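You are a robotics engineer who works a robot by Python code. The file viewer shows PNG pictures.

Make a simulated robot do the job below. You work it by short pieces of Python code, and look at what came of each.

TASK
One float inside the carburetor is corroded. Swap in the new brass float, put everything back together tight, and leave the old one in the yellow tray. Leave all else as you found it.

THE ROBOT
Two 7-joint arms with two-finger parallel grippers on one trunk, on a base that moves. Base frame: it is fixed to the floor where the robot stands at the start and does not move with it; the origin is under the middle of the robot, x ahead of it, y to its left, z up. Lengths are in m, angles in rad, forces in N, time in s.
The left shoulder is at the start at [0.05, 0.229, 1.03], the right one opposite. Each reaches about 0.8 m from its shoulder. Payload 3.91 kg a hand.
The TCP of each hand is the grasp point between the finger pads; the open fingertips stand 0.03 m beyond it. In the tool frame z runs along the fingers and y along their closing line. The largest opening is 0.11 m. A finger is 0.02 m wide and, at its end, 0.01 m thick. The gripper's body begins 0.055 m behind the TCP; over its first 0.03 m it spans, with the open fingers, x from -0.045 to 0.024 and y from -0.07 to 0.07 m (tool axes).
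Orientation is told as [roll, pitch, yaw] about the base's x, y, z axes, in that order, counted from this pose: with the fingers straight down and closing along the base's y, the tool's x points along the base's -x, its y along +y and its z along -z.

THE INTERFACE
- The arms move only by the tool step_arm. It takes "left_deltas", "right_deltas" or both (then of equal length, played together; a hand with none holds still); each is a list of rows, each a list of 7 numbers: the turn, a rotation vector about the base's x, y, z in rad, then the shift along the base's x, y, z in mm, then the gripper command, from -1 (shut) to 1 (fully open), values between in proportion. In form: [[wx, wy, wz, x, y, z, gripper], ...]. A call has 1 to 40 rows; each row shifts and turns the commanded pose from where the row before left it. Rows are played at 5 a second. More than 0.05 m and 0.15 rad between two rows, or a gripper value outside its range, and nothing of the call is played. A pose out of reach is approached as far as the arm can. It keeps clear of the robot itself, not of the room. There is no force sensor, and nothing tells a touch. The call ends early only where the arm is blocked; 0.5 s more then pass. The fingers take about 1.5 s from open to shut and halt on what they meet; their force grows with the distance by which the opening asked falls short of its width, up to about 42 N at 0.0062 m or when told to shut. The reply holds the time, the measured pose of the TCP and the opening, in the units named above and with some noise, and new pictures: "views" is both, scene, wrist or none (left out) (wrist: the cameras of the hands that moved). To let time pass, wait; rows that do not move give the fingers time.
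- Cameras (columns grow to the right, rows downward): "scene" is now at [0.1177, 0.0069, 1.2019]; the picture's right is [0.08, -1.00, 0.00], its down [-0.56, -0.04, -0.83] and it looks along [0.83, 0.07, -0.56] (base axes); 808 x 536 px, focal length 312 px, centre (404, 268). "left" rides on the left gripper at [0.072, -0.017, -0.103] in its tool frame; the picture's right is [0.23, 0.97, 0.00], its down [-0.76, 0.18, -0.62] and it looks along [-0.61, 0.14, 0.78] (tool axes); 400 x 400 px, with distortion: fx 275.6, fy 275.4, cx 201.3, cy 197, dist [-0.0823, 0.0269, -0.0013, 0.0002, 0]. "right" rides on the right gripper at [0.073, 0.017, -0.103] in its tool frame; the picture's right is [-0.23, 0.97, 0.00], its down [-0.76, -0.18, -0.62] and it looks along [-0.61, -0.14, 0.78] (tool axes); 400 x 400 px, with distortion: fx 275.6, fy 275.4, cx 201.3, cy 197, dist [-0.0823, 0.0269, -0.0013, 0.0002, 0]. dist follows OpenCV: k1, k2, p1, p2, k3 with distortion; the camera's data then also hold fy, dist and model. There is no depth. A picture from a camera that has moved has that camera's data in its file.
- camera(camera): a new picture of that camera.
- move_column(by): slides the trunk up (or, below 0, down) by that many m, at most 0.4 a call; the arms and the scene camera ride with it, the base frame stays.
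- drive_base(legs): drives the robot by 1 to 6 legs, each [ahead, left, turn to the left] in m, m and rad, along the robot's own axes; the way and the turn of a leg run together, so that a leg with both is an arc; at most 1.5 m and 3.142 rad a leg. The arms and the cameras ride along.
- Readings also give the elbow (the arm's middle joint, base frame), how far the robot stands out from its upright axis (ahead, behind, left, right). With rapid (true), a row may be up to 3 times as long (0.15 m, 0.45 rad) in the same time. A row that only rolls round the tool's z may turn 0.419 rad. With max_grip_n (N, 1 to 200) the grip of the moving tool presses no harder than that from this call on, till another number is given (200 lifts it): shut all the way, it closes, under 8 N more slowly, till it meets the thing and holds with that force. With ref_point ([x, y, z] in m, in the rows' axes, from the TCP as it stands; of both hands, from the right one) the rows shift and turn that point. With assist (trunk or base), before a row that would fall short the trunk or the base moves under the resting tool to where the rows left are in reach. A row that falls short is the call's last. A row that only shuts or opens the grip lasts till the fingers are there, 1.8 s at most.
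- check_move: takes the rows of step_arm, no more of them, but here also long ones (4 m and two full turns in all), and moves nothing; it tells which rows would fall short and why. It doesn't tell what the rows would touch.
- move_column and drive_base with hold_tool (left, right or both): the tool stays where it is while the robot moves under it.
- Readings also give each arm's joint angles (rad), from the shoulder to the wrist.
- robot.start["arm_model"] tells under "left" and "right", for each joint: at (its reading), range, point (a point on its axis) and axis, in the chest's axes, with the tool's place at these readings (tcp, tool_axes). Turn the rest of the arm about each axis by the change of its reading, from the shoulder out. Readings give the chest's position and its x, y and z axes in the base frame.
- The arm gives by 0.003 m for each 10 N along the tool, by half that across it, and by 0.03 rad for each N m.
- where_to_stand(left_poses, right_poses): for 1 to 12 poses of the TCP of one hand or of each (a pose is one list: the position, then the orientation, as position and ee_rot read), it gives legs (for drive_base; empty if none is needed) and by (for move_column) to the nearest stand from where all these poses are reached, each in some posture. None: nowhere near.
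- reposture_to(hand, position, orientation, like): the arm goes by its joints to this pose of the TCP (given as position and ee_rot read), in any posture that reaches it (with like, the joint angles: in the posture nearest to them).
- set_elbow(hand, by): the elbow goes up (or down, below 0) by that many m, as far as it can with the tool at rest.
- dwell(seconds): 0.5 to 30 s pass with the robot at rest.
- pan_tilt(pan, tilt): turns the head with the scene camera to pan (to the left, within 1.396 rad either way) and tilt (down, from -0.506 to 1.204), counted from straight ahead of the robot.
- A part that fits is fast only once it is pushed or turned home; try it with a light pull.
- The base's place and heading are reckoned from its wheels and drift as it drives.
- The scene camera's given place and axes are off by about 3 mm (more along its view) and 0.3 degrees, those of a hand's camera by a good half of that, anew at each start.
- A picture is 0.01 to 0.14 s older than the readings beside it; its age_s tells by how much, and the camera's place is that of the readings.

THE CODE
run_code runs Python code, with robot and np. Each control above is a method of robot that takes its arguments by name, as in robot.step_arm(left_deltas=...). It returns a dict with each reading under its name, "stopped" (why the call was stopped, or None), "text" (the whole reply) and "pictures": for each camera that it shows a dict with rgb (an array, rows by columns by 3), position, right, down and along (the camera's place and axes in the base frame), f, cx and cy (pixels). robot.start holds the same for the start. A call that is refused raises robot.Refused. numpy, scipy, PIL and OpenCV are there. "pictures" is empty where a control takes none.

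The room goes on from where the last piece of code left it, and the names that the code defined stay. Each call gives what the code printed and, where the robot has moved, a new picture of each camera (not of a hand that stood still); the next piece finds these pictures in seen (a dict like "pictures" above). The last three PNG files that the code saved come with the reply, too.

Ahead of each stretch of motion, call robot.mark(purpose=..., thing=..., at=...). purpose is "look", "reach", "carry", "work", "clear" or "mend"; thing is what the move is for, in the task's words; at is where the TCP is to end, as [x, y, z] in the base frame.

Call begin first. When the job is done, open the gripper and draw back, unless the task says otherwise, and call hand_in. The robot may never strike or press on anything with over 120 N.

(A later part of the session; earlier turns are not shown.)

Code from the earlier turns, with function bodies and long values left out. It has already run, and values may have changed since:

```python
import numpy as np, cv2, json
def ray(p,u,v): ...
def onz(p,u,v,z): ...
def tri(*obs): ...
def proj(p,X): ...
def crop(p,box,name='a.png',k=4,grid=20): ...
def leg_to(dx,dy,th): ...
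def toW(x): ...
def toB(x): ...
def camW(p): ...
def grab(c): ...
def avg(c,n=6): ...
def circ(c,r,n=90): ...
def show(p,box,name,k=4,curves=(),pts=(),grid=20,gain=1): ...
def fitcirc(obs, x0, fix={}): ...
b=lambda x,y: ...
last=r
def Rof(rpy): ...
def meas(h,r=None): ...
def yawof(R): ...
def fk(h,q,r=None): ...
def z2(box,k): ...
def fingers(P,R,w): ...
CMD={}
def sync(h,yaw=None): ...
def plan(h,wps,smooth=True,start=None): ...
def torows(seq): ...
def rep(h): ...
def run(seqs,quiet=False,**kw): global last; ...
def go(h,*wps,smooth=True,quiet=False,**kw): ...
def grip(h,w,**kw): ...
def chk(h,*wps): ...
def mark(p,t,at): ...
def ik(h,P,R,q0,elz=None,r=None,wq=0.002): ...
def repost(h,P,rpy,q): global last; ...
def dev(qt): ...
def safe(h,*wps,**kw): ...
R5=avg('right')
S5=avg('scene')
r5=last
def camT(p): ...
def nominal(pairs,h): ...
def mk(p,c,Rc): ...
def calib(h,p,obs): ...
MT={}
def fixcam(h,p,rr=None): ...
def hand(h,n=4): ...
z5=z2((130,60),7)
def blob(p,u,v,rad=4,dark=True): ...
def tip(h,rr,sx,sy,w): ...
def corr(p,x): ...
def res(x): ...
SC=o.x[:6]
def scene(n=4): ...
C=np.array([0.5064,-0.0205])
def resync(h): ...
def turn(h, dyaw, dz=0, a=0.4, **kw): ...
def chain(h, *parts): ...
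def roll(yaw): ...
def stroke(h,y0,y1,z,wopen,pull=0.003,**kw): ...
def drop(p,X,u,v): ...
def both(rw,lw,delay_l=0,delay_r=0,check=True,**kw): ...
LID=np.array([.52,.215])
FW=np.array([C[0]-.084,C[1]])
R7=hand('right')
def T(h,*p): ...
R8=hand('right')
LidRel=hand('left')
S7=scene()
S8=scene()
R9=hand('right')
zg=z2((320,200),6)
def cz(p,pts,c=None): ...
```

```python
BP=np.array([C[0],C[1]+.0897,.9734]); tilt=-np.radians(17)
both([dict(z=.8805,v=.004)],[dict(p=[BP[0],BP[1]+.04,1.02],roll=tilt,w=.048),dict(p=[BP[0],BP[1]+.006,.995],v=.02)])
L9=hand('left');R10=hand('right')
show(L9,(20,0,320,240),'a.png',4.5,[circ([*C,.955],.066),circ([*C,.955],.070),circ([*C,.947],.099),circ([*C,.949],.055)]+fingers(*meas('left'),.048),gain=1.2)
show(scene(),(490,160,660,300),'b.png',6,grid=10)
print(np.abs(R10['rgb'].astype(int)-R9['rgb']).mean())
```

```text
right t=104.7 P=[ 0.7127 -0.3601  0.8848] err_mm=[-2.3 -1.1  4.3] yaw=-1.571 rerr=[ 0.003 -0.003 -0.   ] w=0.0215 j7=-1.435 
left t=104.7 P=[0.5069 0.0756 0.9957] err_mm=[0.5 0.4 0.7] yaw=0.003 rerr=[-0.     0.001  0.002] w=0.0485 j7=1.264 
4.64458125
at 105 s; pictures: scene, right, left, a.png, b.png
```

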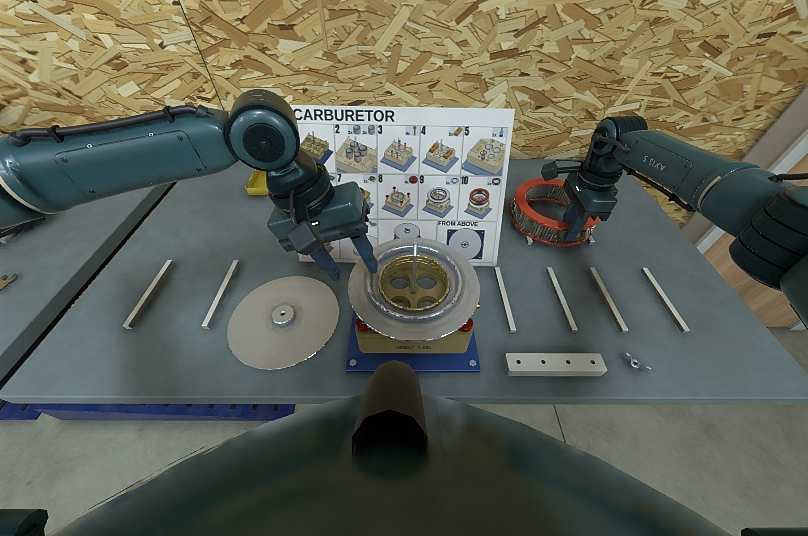

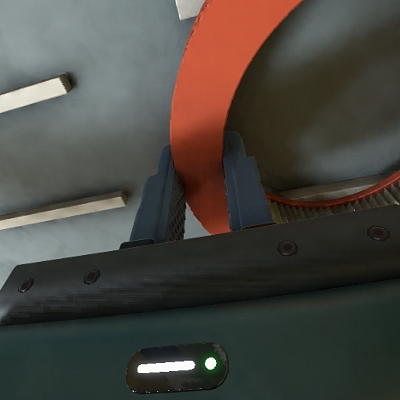

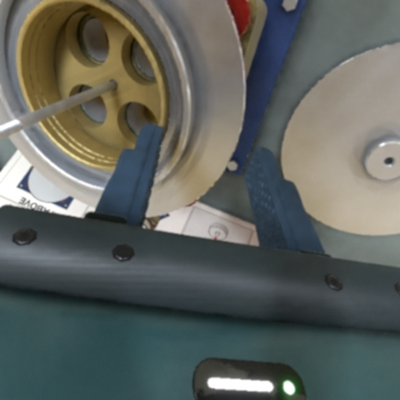

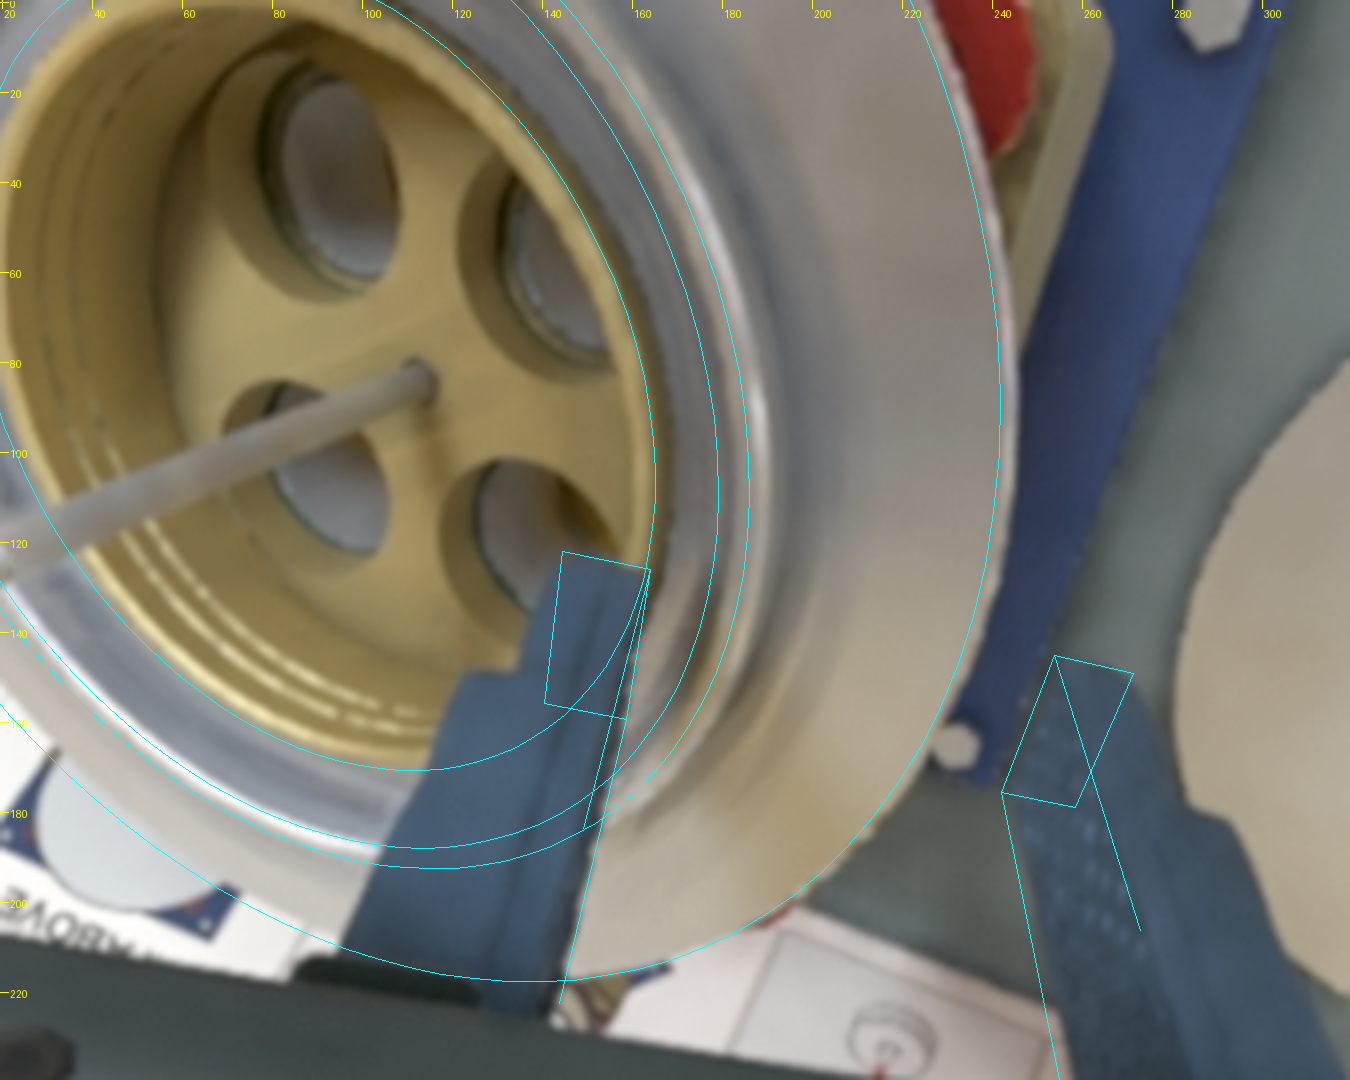

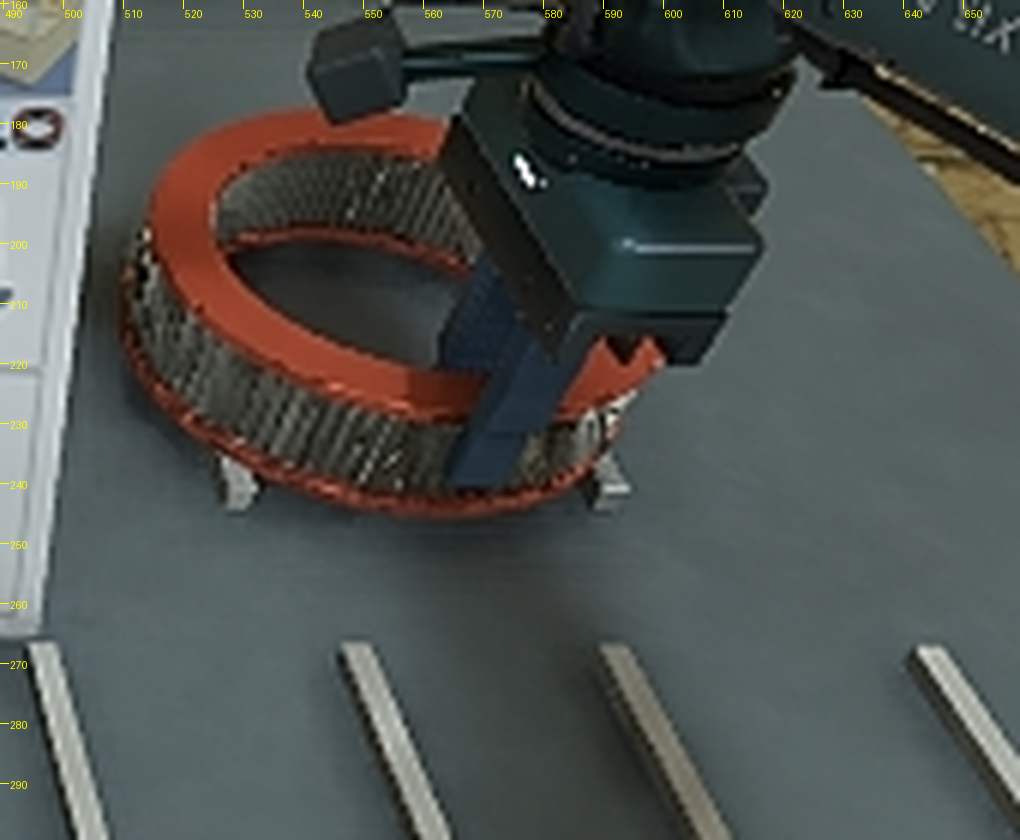

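```python
mark('clear','air filter',[.714,-.36,.97])
run({'right':chain('right',[dict(z=.885,n=1,raw=1)],('g',.042))})
FILrest=CMD['right'].copy(); FilRel=hand('right')
go('right',dict(z=.92,v=.018),dict(p=[.69,-.36,.99]),dict(p=[.52,-.30,1.04],yaw=-2.0))
zh=z2((20,0),4.5)
print('stud foot',onz(L9,*zh(420,383),.9195))
for z in (.947,):
    print('edge',[np.round(np.linalg.norm(onz(L9,*zh(*q),z)[:2]-C),4) for q in[(1018,430),(1000,220),(940,700),(780,920),(920,5),(180,880)]])
print('rib in',[np.round(np.linalg.norm(onz(L9,*zh(*q),.955)[:2]-C),4) for q in[(738,480),(690,220),(700,700),(300,832)]])
print('rib out',[np.round(np.linalg.norm(onz(L9,*zh(*q),.955)[:2]-C),4) for q in[(765,480),(715,220),(730,700),(300,850)]])
print('collar',[np.round(np.linalg.norm(onz(L9,*zh(*q),.950)[:2]-C),4) for q in[(650,480),(585,220),(380,765),(0,280),(50,50)]])
show(L9,(140,40,260,170),'a.png',8,grid=10,gain=1.)
show(FilRel,(0,0,400,260),'b.png',3)
```

```text
right t=105.6 P=[ 0.7127 -0.3601  0.8847] err_mm=[-2.3 -1.1 -0.3] yaw=-1.571 rerr=[ 0.003 -0.003 -0.   ] w=0.0423 j7=-1.431 
right t=108.5 P=[ 0.5186 -0.3013  1.0388] err_mm=[-1.4 -1.3 -1.2] yaw=-2.000 rerr=[0.004 0.001 0.003] w=0.0423 j7=-0.335 
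stud foot [ 0.5065 -0.0184  0.9195]
edge [np.float64(0.1011), np.float64(0.101), np.float64(0.0986), np.float64(0.101), np.float64(0.0996), np.float64(0.103)]
rib in [np.float64(0.0685), np.float64(0.0695), np.float64(0.0696), np.float64(0.0673)]
rib out [np.float64(0.072), np.float64(0.0723), np.float64(0.0732), np.float64(0.0712)]
collar [np.float64(0.0547), np.float64(0.0554), np.float64(0.0537), np.float64(0.0488), np.float64(0.052)]
at 109 s; pictures: scene, right, a.png, b.png
```

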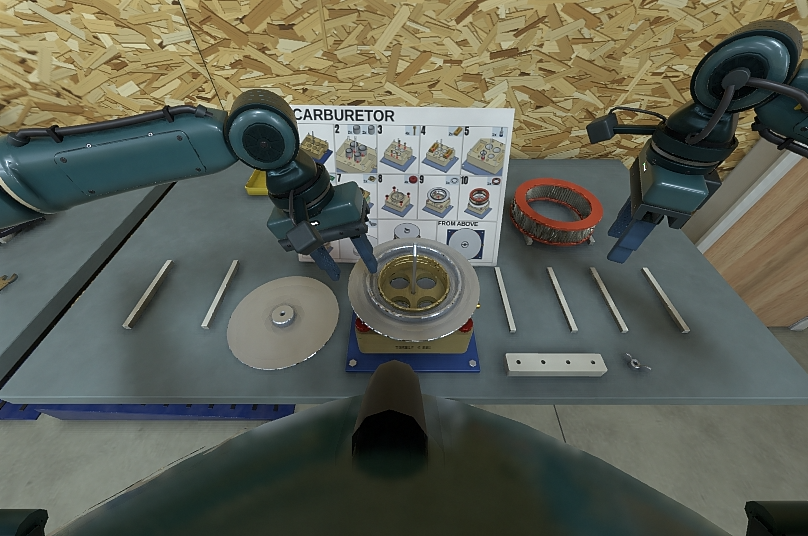

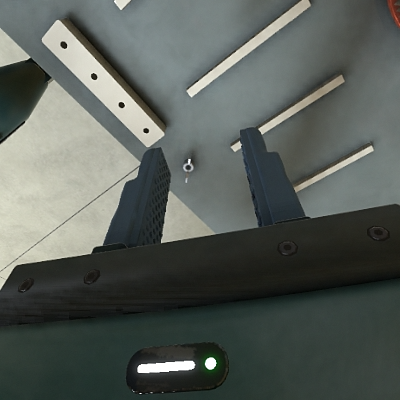

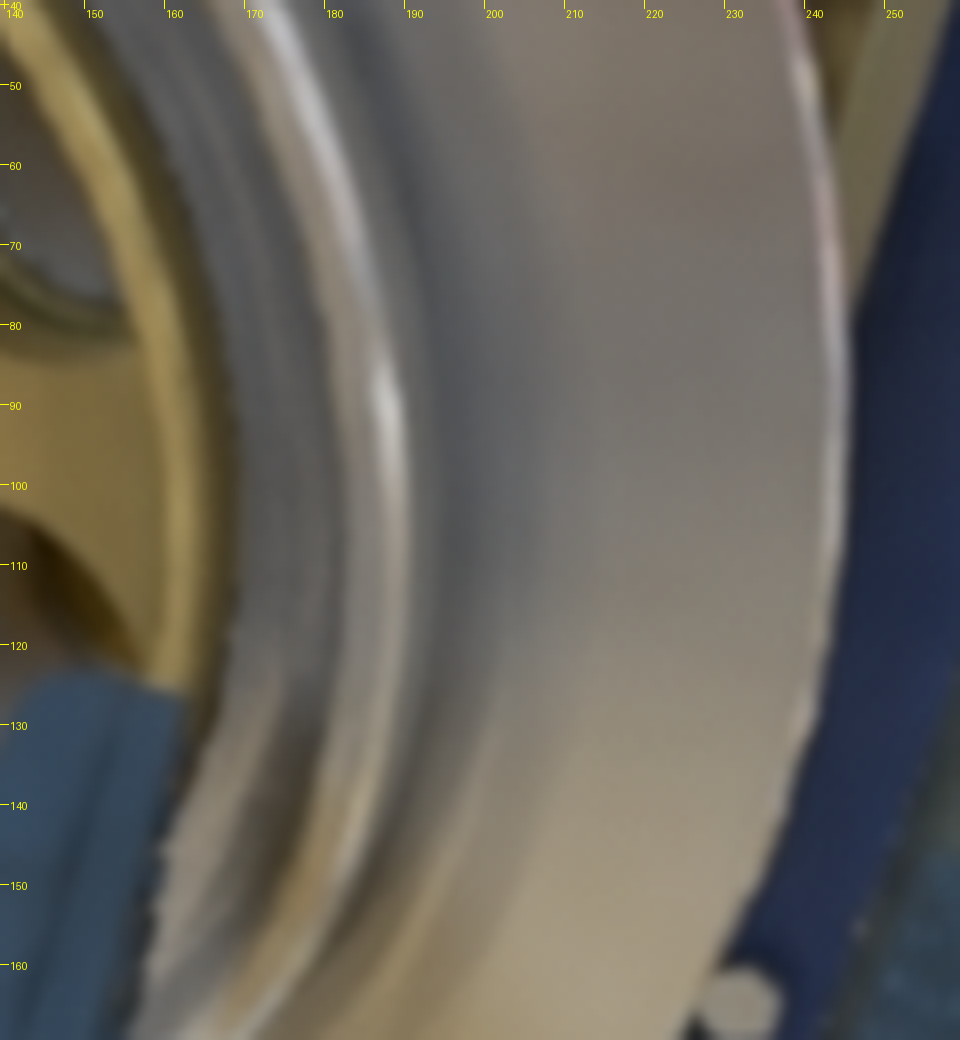

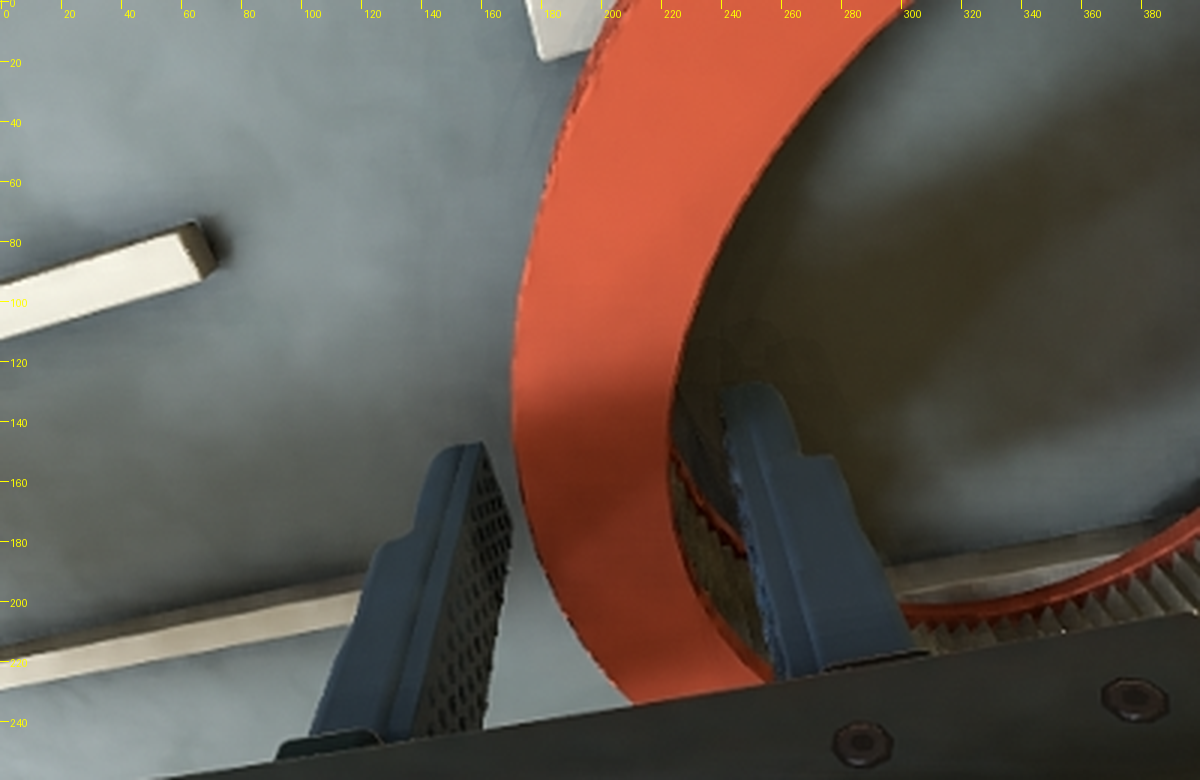

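```python
mark('reach','air cleaner base',BP)
go('left',dict(p=[BP[0],BP[1]+.0015,.982],w=.043,v=.008),dict(p=[BP[0],BP[1]+.0015,BP[2]+.0003],v=.004))
L10=hand('left')
show(L10,(90,60,310,240),'a.png',5.5,gain=1.2)
show(scene(),(310,230,420,320),'b.png',10,grid=10,gain=1.2)
```

```text
left t=110.2 P=[0.5064 0.0711 0.9735] err_mm=[-0.   0.4 -0.2] yaw=0.003 rerr=[-0.     0.003  0.   ] w=0.0435 j7=1.264
at 110 s; pictures: scene, left, a.png, b.png
```

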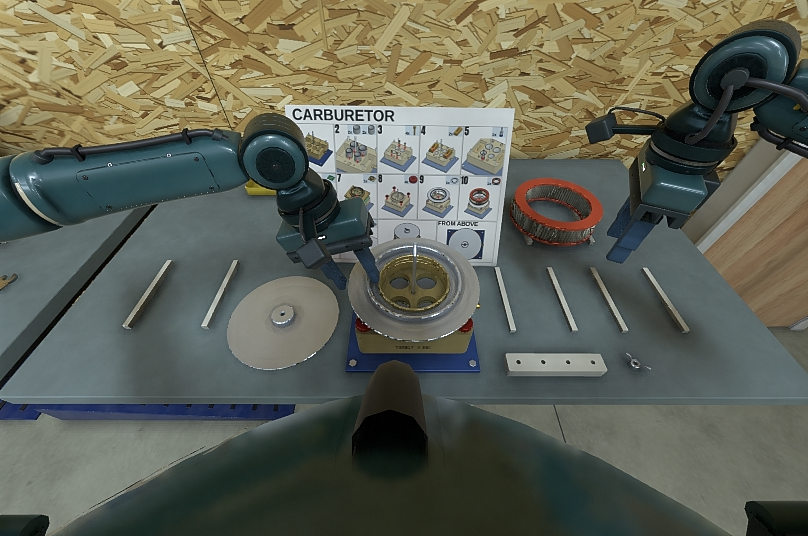

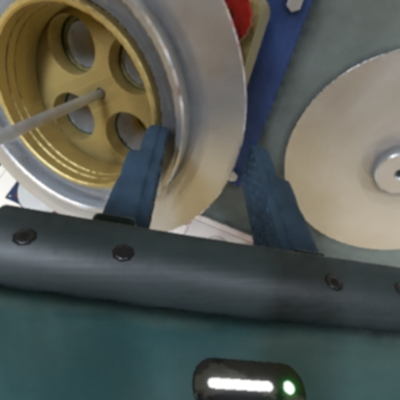

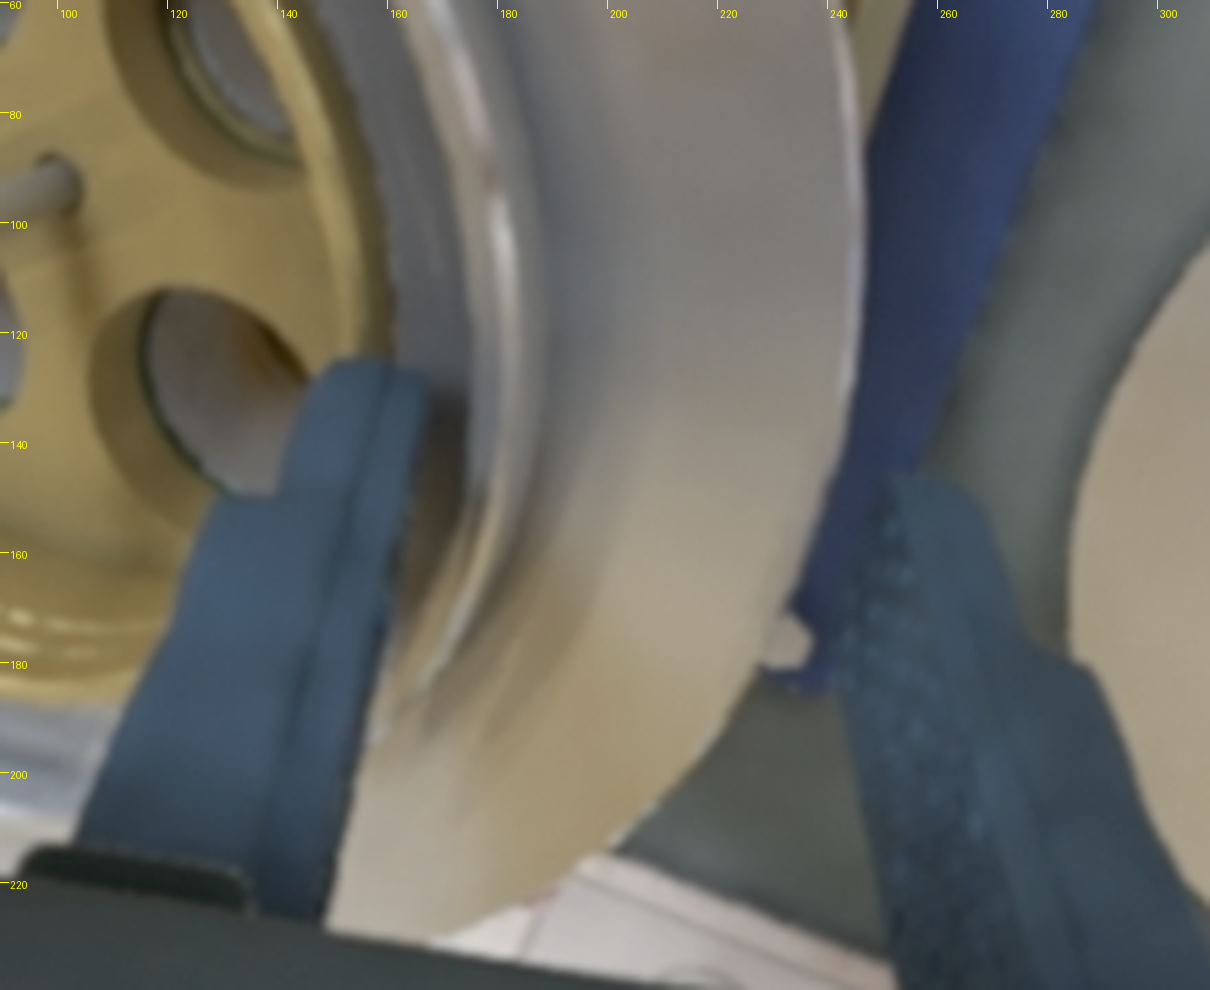

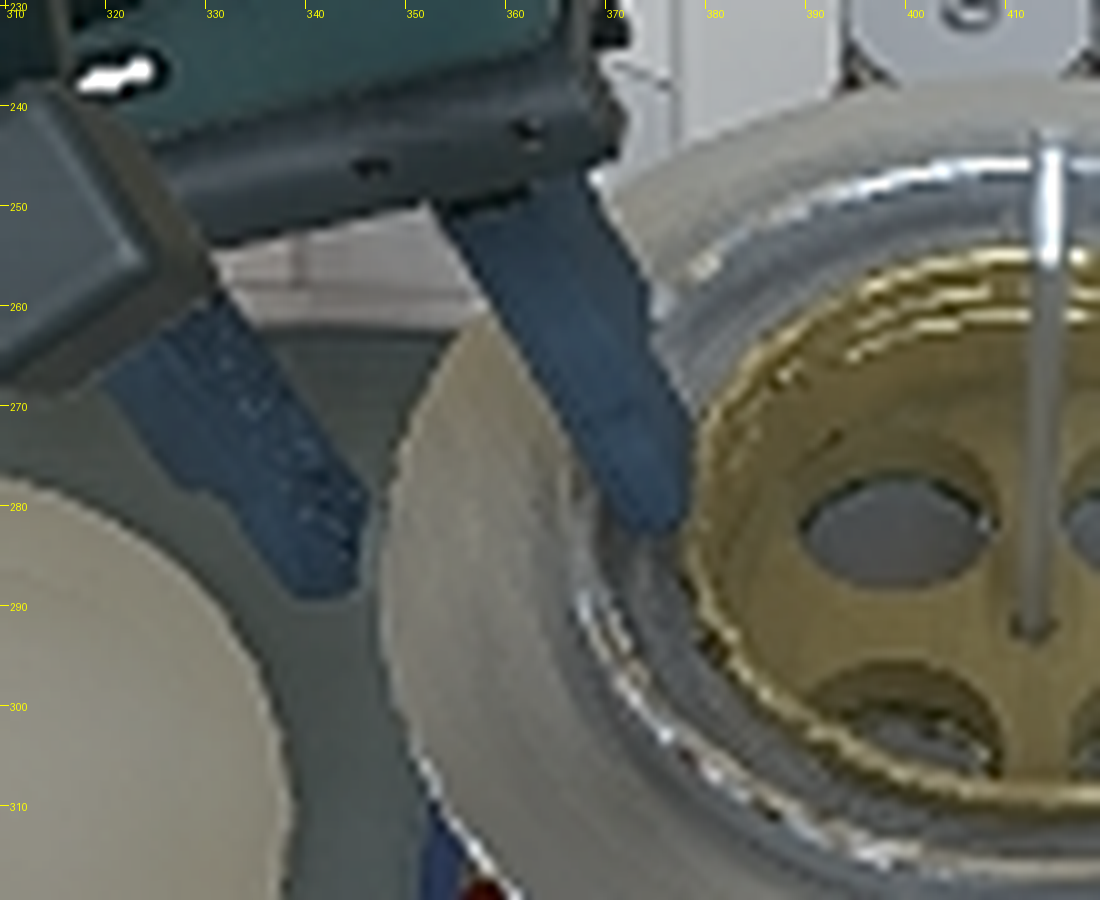

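```python
BASEpose=CMD['left'].copy()
grip('left',0.)
BaseGrip=hand('left')
mark('carry','air cleaner base',[.581,.514,.86])
go('left',dict(d=[0,0,.016],v=.004))
L11=hand('left')
show(BaseGrip,(0,0,310,240),'a.png',3.5,gain=1.2);show(L11,(0,0,310,240),'b.png',3.5,gain=1.2)
show(scene(),(310,210,500,370),'c.png',6,grid=10,gain=1.2)
```

```text
left t=111.0 P=[0.5063 0.0708 0.9736] err_mm=[-0.1  0.1 -0.1] yaw=0.003 rerr=[-0.002  0.002  0.001] w=0.0323 j7=1.264 
left t=112.7 P=[0.5066 0.0705 0.9898] err_mm=[ 0.2 -0.2  0.1] yaw=0.003 rerr=[0.005 0.001 0.001] w=0.0323 j7=1.272
at 113 s; pictures: scene, left, a.png, b.png, c.png
```

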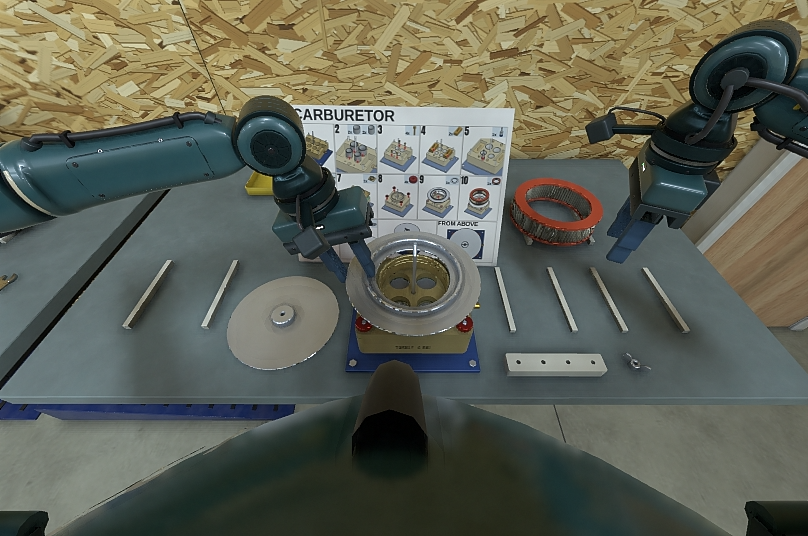

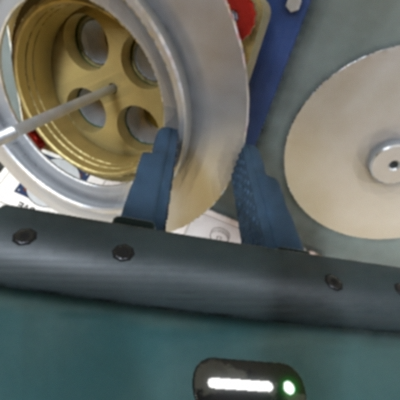

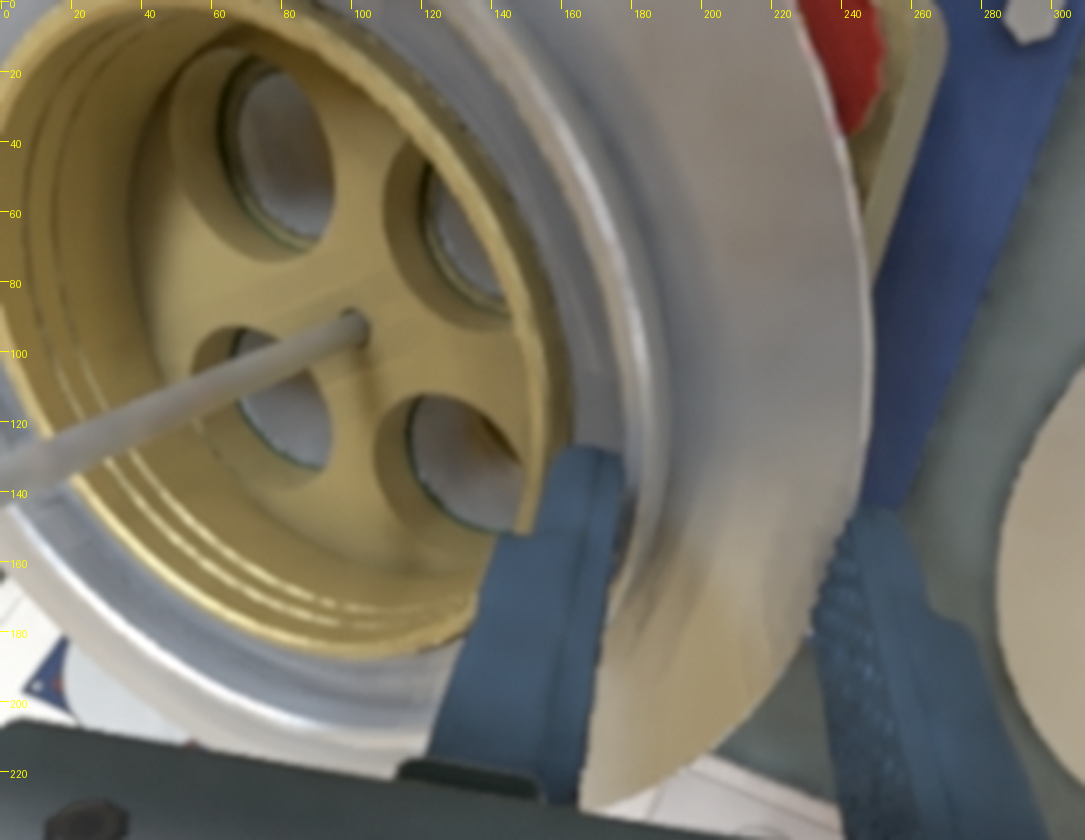

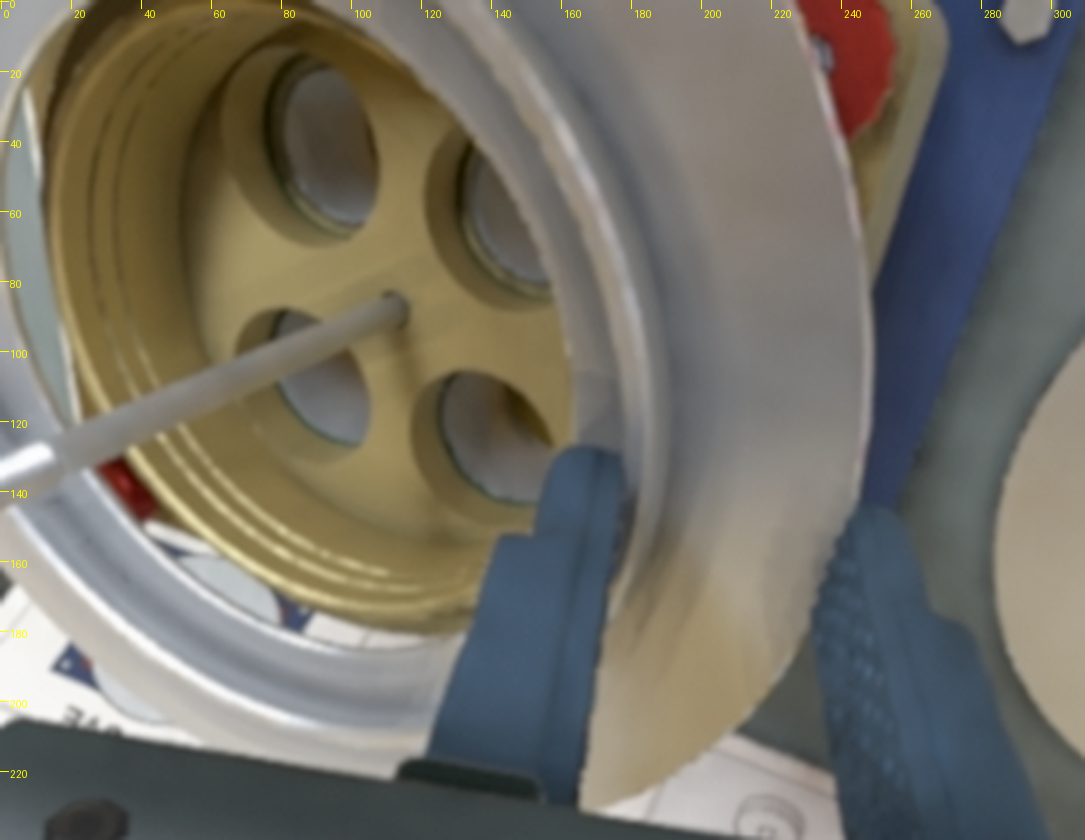

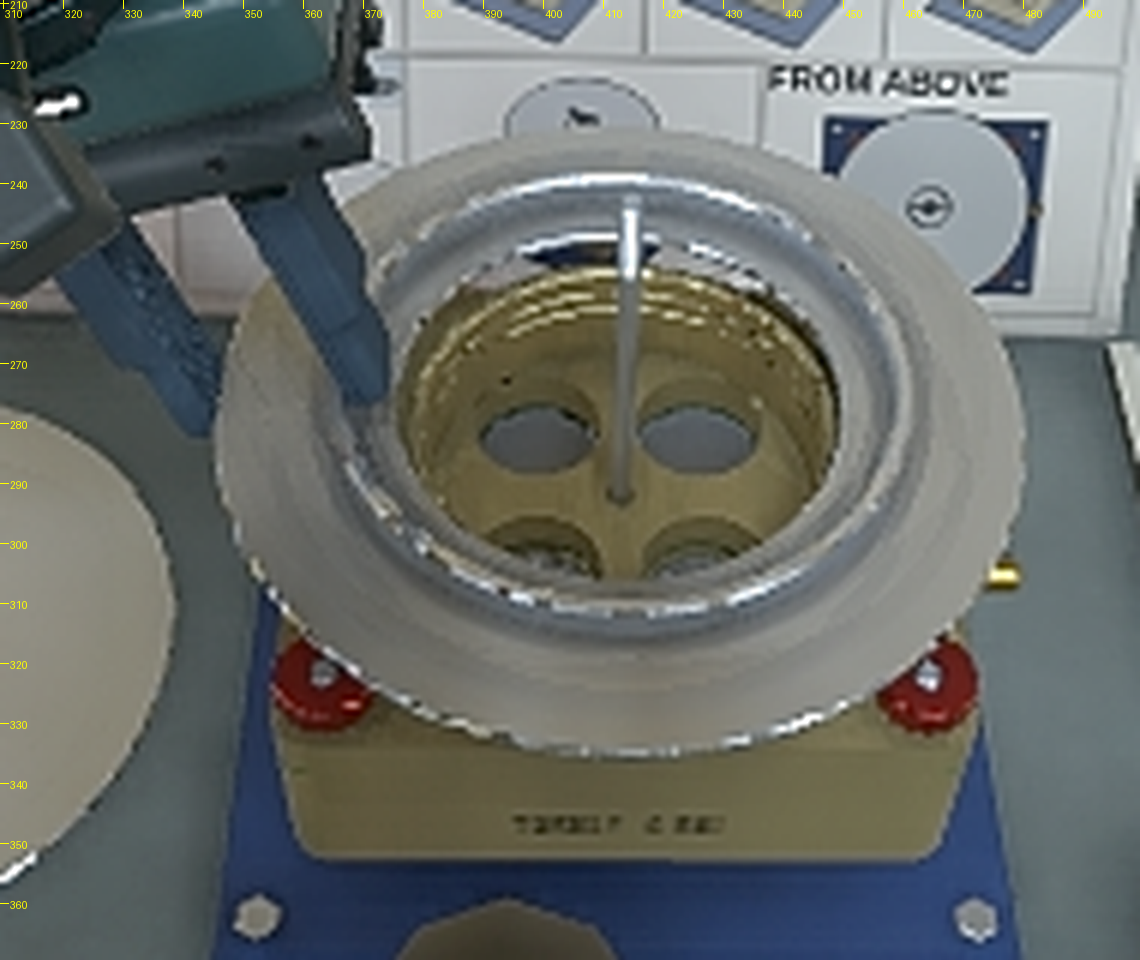

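```python
safe('left',dict(z=1.085,v=.025),dict(p=[.52,.22,1.08]),dict(p=[.565,.44,.97]),dict(p=[.580,.513,.91]),dict(z=.872,v=.014))
S9=scene(); L12=hand('left')
show(S9,(330,220,500,380),'a.png',7,grid=10)
show(S9,(80,220,260,350),'b.png',6,grid=10)
```

```text
left t=118.2 P=[0.5799 0.5126 0.8711] err_mm=[-0.1 -0.4 -0.9] yaw=0.003 rerr=[ 0.003  0.003 -0.002] w=0.0323 j7=-0.225
at 118 s; pictures: scene, left, a.png, b.png
```

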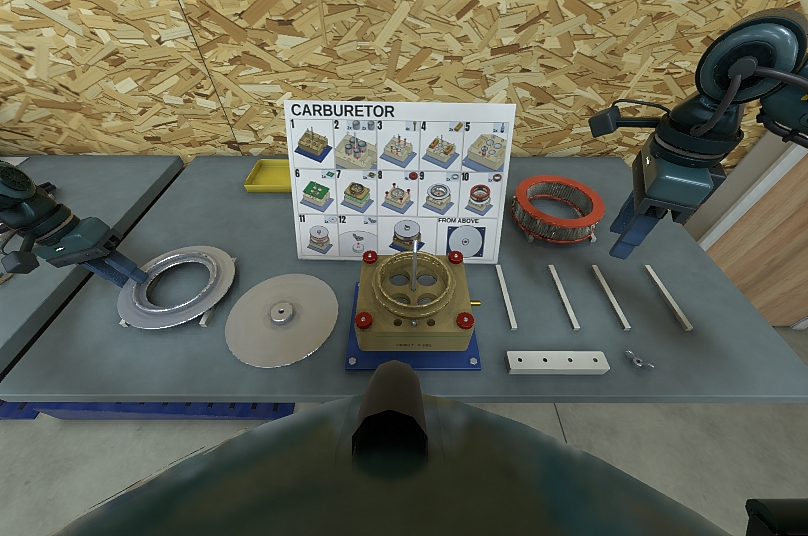

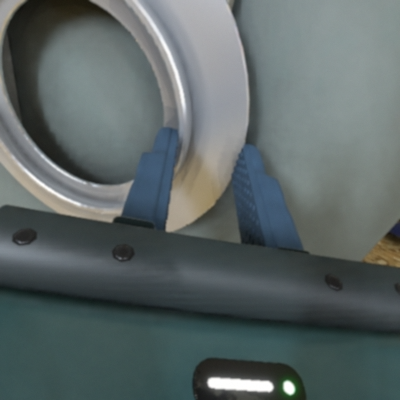

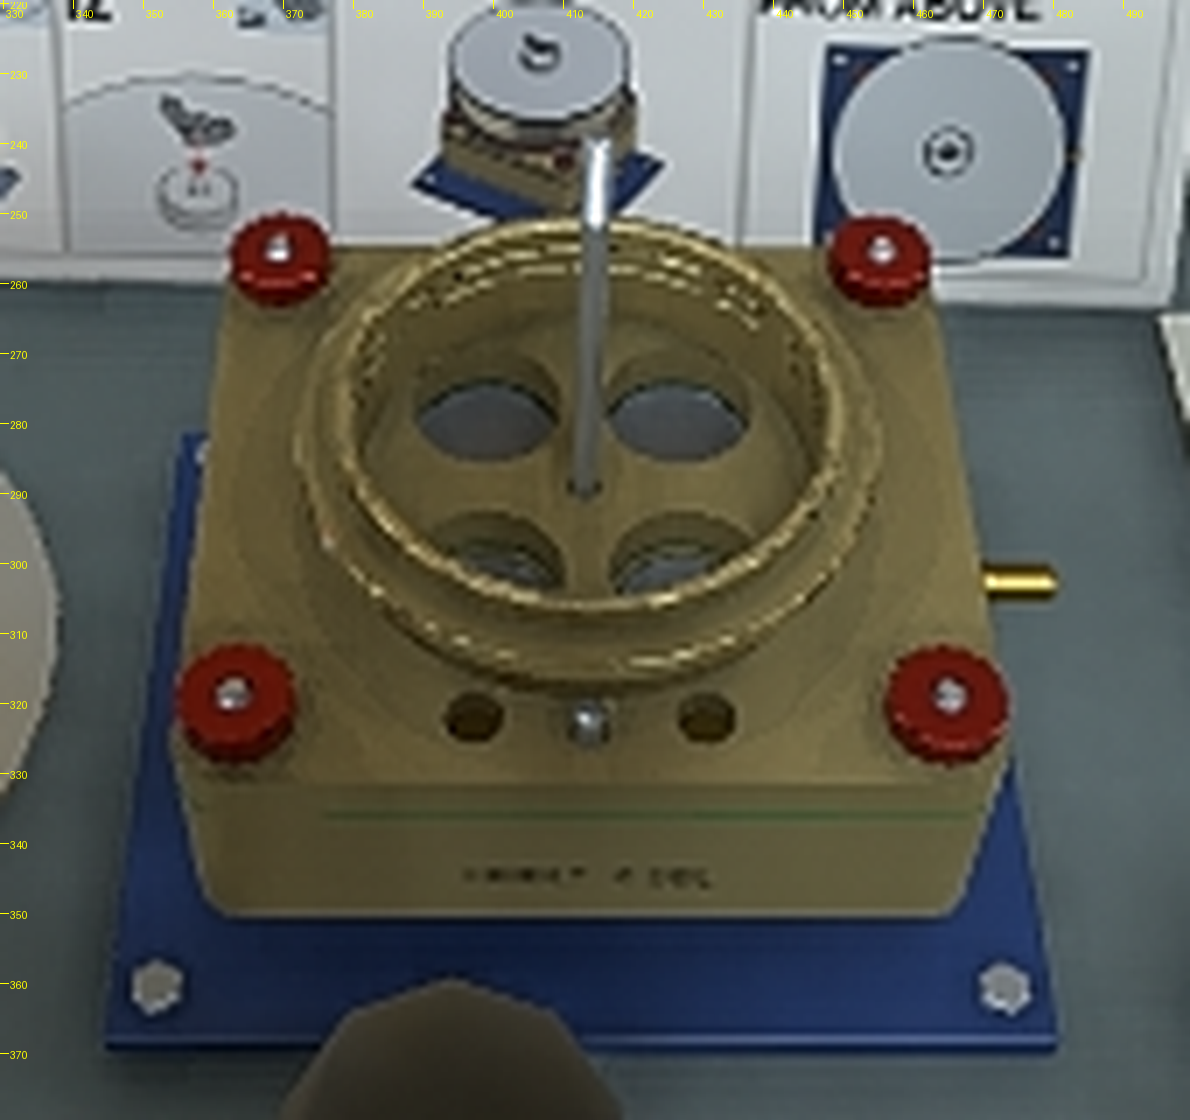

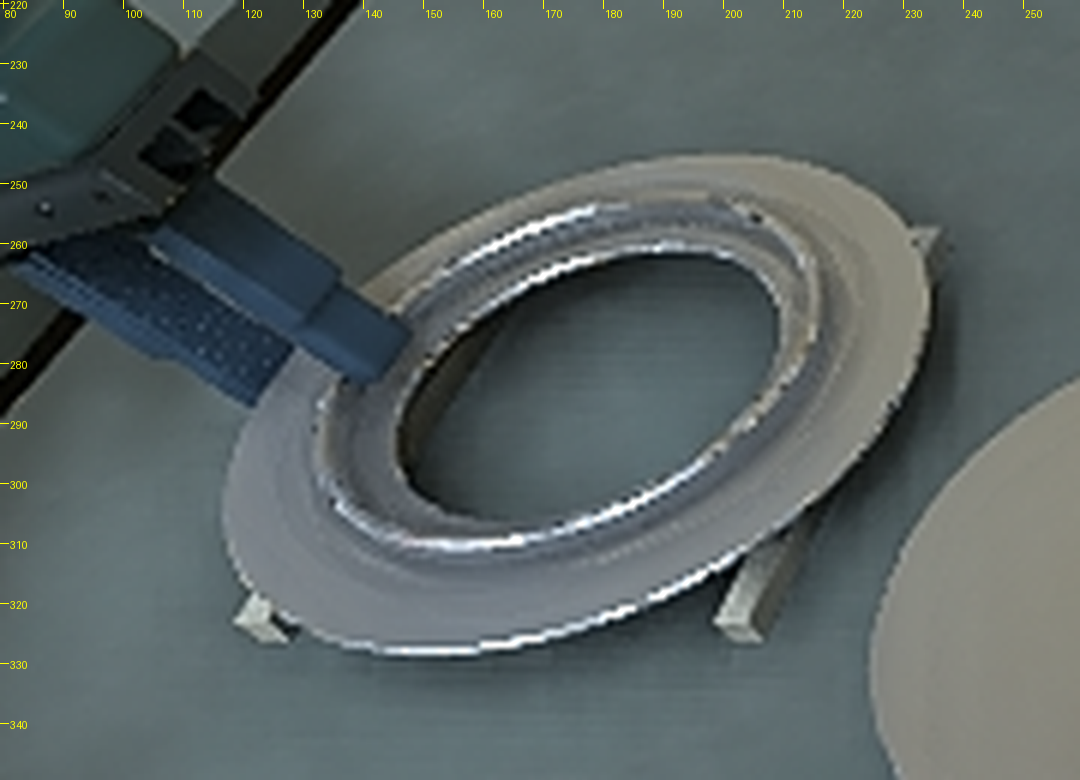

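```python
zi=z2((330,220),7)
px={'FL':(234,693),'FR':(949,694),'BL':(280,247),'BR':(882,248)}
for z in(.93,.935,.94):
    q={k:onz(S9,*zi(*v),z) for k,v in px.items()}; print(z,np.mean(list(q.values()),0),q)
print('corners',[onz(S9,*zi(*q),.9195) for q in[(330,783),(850,784),(350,246),(800,247),(205,470),(965,470)]])
print('flange',cz(S9,[zi(*q) for q in[(295,450),(882,450),(590,672),(380,610),(800,612),(340,335),(842,335)]]))
print('collar',cz(S9,[zi(*q) for q in[(343,425),(836,425),(590,222),(590,607),(400,545),(775,550),(410,275),(765,275)]]))
print('rod',onz(S9,*zi(590,718),.925),onz(S9,*zi(474,717),.9195),onz(S9,*zi(707,718),.9195))
print('gasket z',drop(S9,np.array([onz(S9,*zi(590,783),.9195)[0],C[1],0]),*zi(590,815)))
go('left',dict(z=.8615,v=.0035))
show(scene(),(80,220,260,350),'b.png',6,grid=10)
```

```text
0.93 [ 0.508  -0.0197  0.93  ] {'FL': array([0.4459, 0.0525, 0.93  ]), 'FR': array([ 0.4456, -0.0918,  0.93  ]), 'BL': array([0.5704, 0.0522, 0.93  ]), 'BR': array([ 0.57  , -0.0919,  0.93  ])}
0.935 [ 0.504  -0.0196  0.935 ] {'FL': array([0.4428, 0.0518, 0.935 ]), 'FR': array([ 0.4424, -0.0906,  0.935 ]), 'BL': array([0.5656, 0.0514, 0.935 ]), 'BR': array([ 0.5652, -0.0908,  0.935 ])}
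0.94 [ 0.5    -0.0194  0.94  ] {'FL': array([0.4396, 0.051 , 0.94  ]), 'FR': array([ 0.4393, -0.0895,  0.94  ]), 'BL': array([0.5608, 0.0507, 0.94  ]), 'BR': array([ 0.5604, -0.0896,  0.94  ])}
corners [array([0.4314, 0.033 , 0.9195]), array([ 0.4311, -0.0715,  0.9195]), array([0.5808, 0.0366, 0.9195]), array([ 0.5804, -0.0742,  0.9195]), array([0.511 , 0.0657, 0.9195]), array([ 0.5109, -0.1054,  0.9195])]
flange (array([ 0.5064, -0.0204,  0.9397,  0.063 ]), array([ 0.74, -0.04, -1.2 ,  1.05,  0.12, -1.1 ,  0.44]))
collar (array([ 0.5064, -0.0199,  0.9497,  0.0534]), array([-0.89, -0.9 , -0.35, -0.31,  1.01,  0.34,  0.21,  0.89]))
rod [ 0.4431 -0.0194  0.925 ] [0.4467 0.0043 0.9195] [ 0.4464 -0.0437  0.9195]
gasket z 0.9064411781840293
left t=119.3 P=[0.5798 0.5123 0.8628] err_mm=[-0.2 -0.7  1.3] yaw=0.003 rerr=[-0.001  0.003  0.   ] w=0.0323 j7=-0.239
at 119 s; pictures: scene, left, b.png
```

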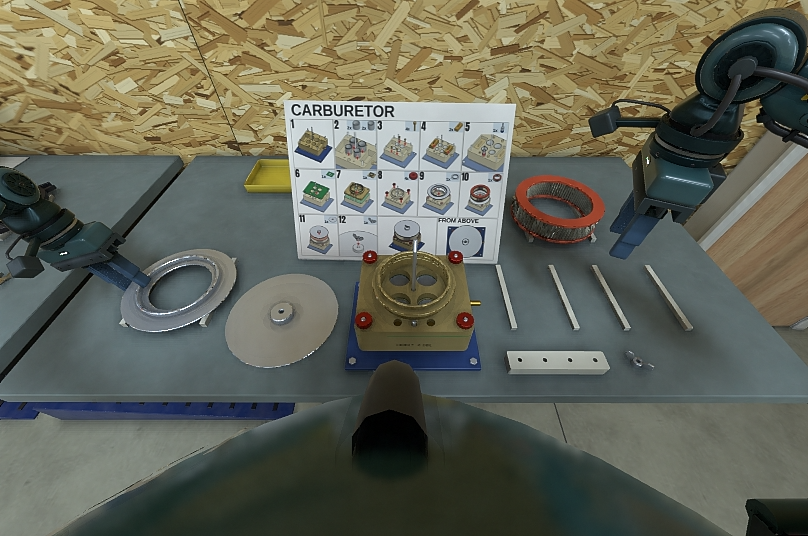

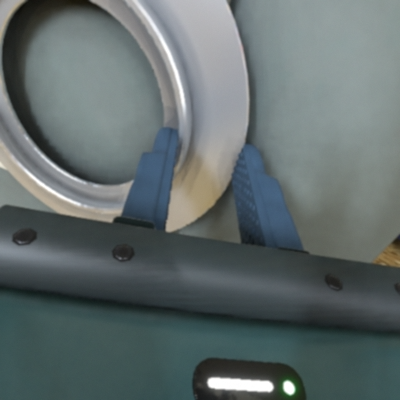

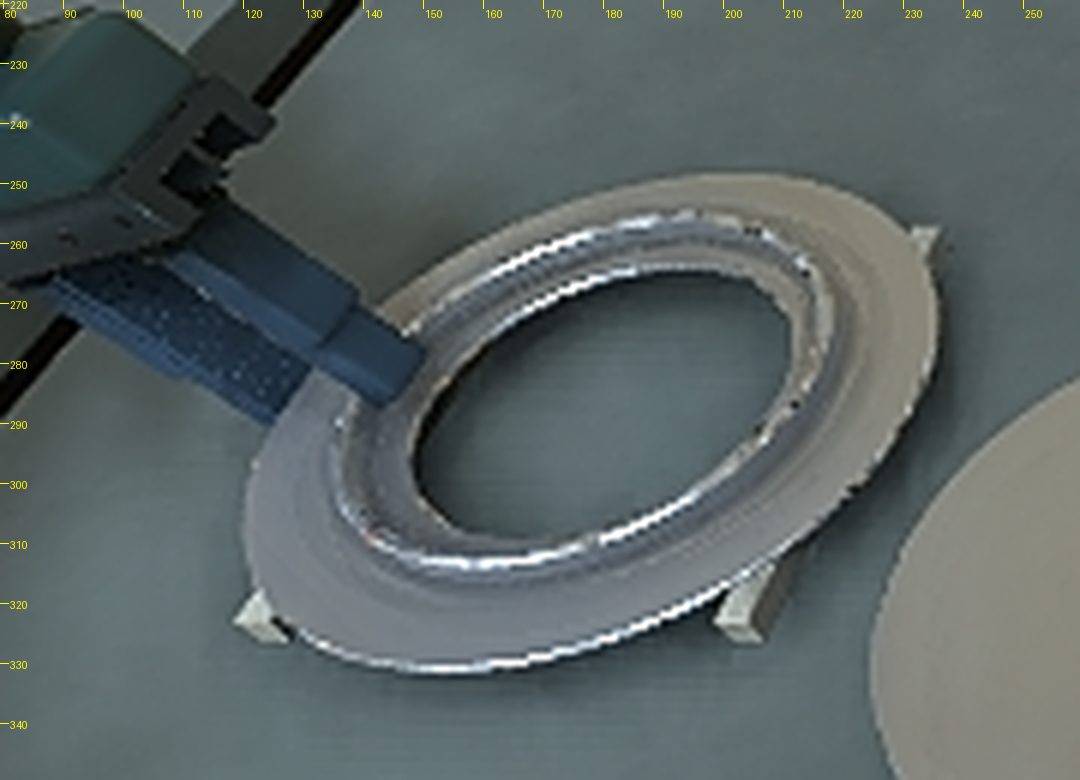

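```python
mark('clear','air cleaner base',[.55,.50,.97])
run({'left':chain('left',[dict(z=.8628,n=1,raw=1)],('g',.043))})
BASErest=CMD['left'].copy(); BaseRel=hand('left')
Rt=mk(R5,*MT['right'])
def onx(p,u,v,x):
    o,d=ray(p,u,v); return o+d*(x-o[0])/d[0]
for q in[(717,502),(830,482),(878,545),(905,658),(972,654),(1049,845)]: print(q,onx(Rt,*z5(*q),.01)-[0,.0173,0])
P5,Rr5=meas('right',r5); S5c=corr(S5,SC)
cam=P5+Rr5@MT['right'][0]; print(cam,proj(S5c,cam))
show(S5c,(360,60,540,210),'a.png',6,pts=[cam,cam-[0,0,.01],cam-[0,0,.02],cam-[0,0,.03]],grid=10)
show(BaseRel,(0,0,310,240),'b.png',3.5,gain=1.2)
```

```text
left t=120.0 P=[0.5802 0.5122 0.863 ] err_mm=[ 0.2 -0.8  0.2] yaw=0.003 rerr=[-0.002  0.001 -0.002] w=0.043 j7=-0.241 
(717, 502) [0.01   0.0006 0.0291]
(830, 482) [0.01   0.009  0.0286]
(878, 545) [0.01   0.0108 0.0174]
(905, 658) [0.01   0.0101 0.002 ]
(972, 654) [0.01   0.0141 0.0009]
(1049, 845) [ 0.01    0.0143 -0.0198]
[ 0.5082 -0.0942  1.1793] [[497.9592 118.39  ]]
at 120 s; pictures: scene, left, a.png, b.png
```

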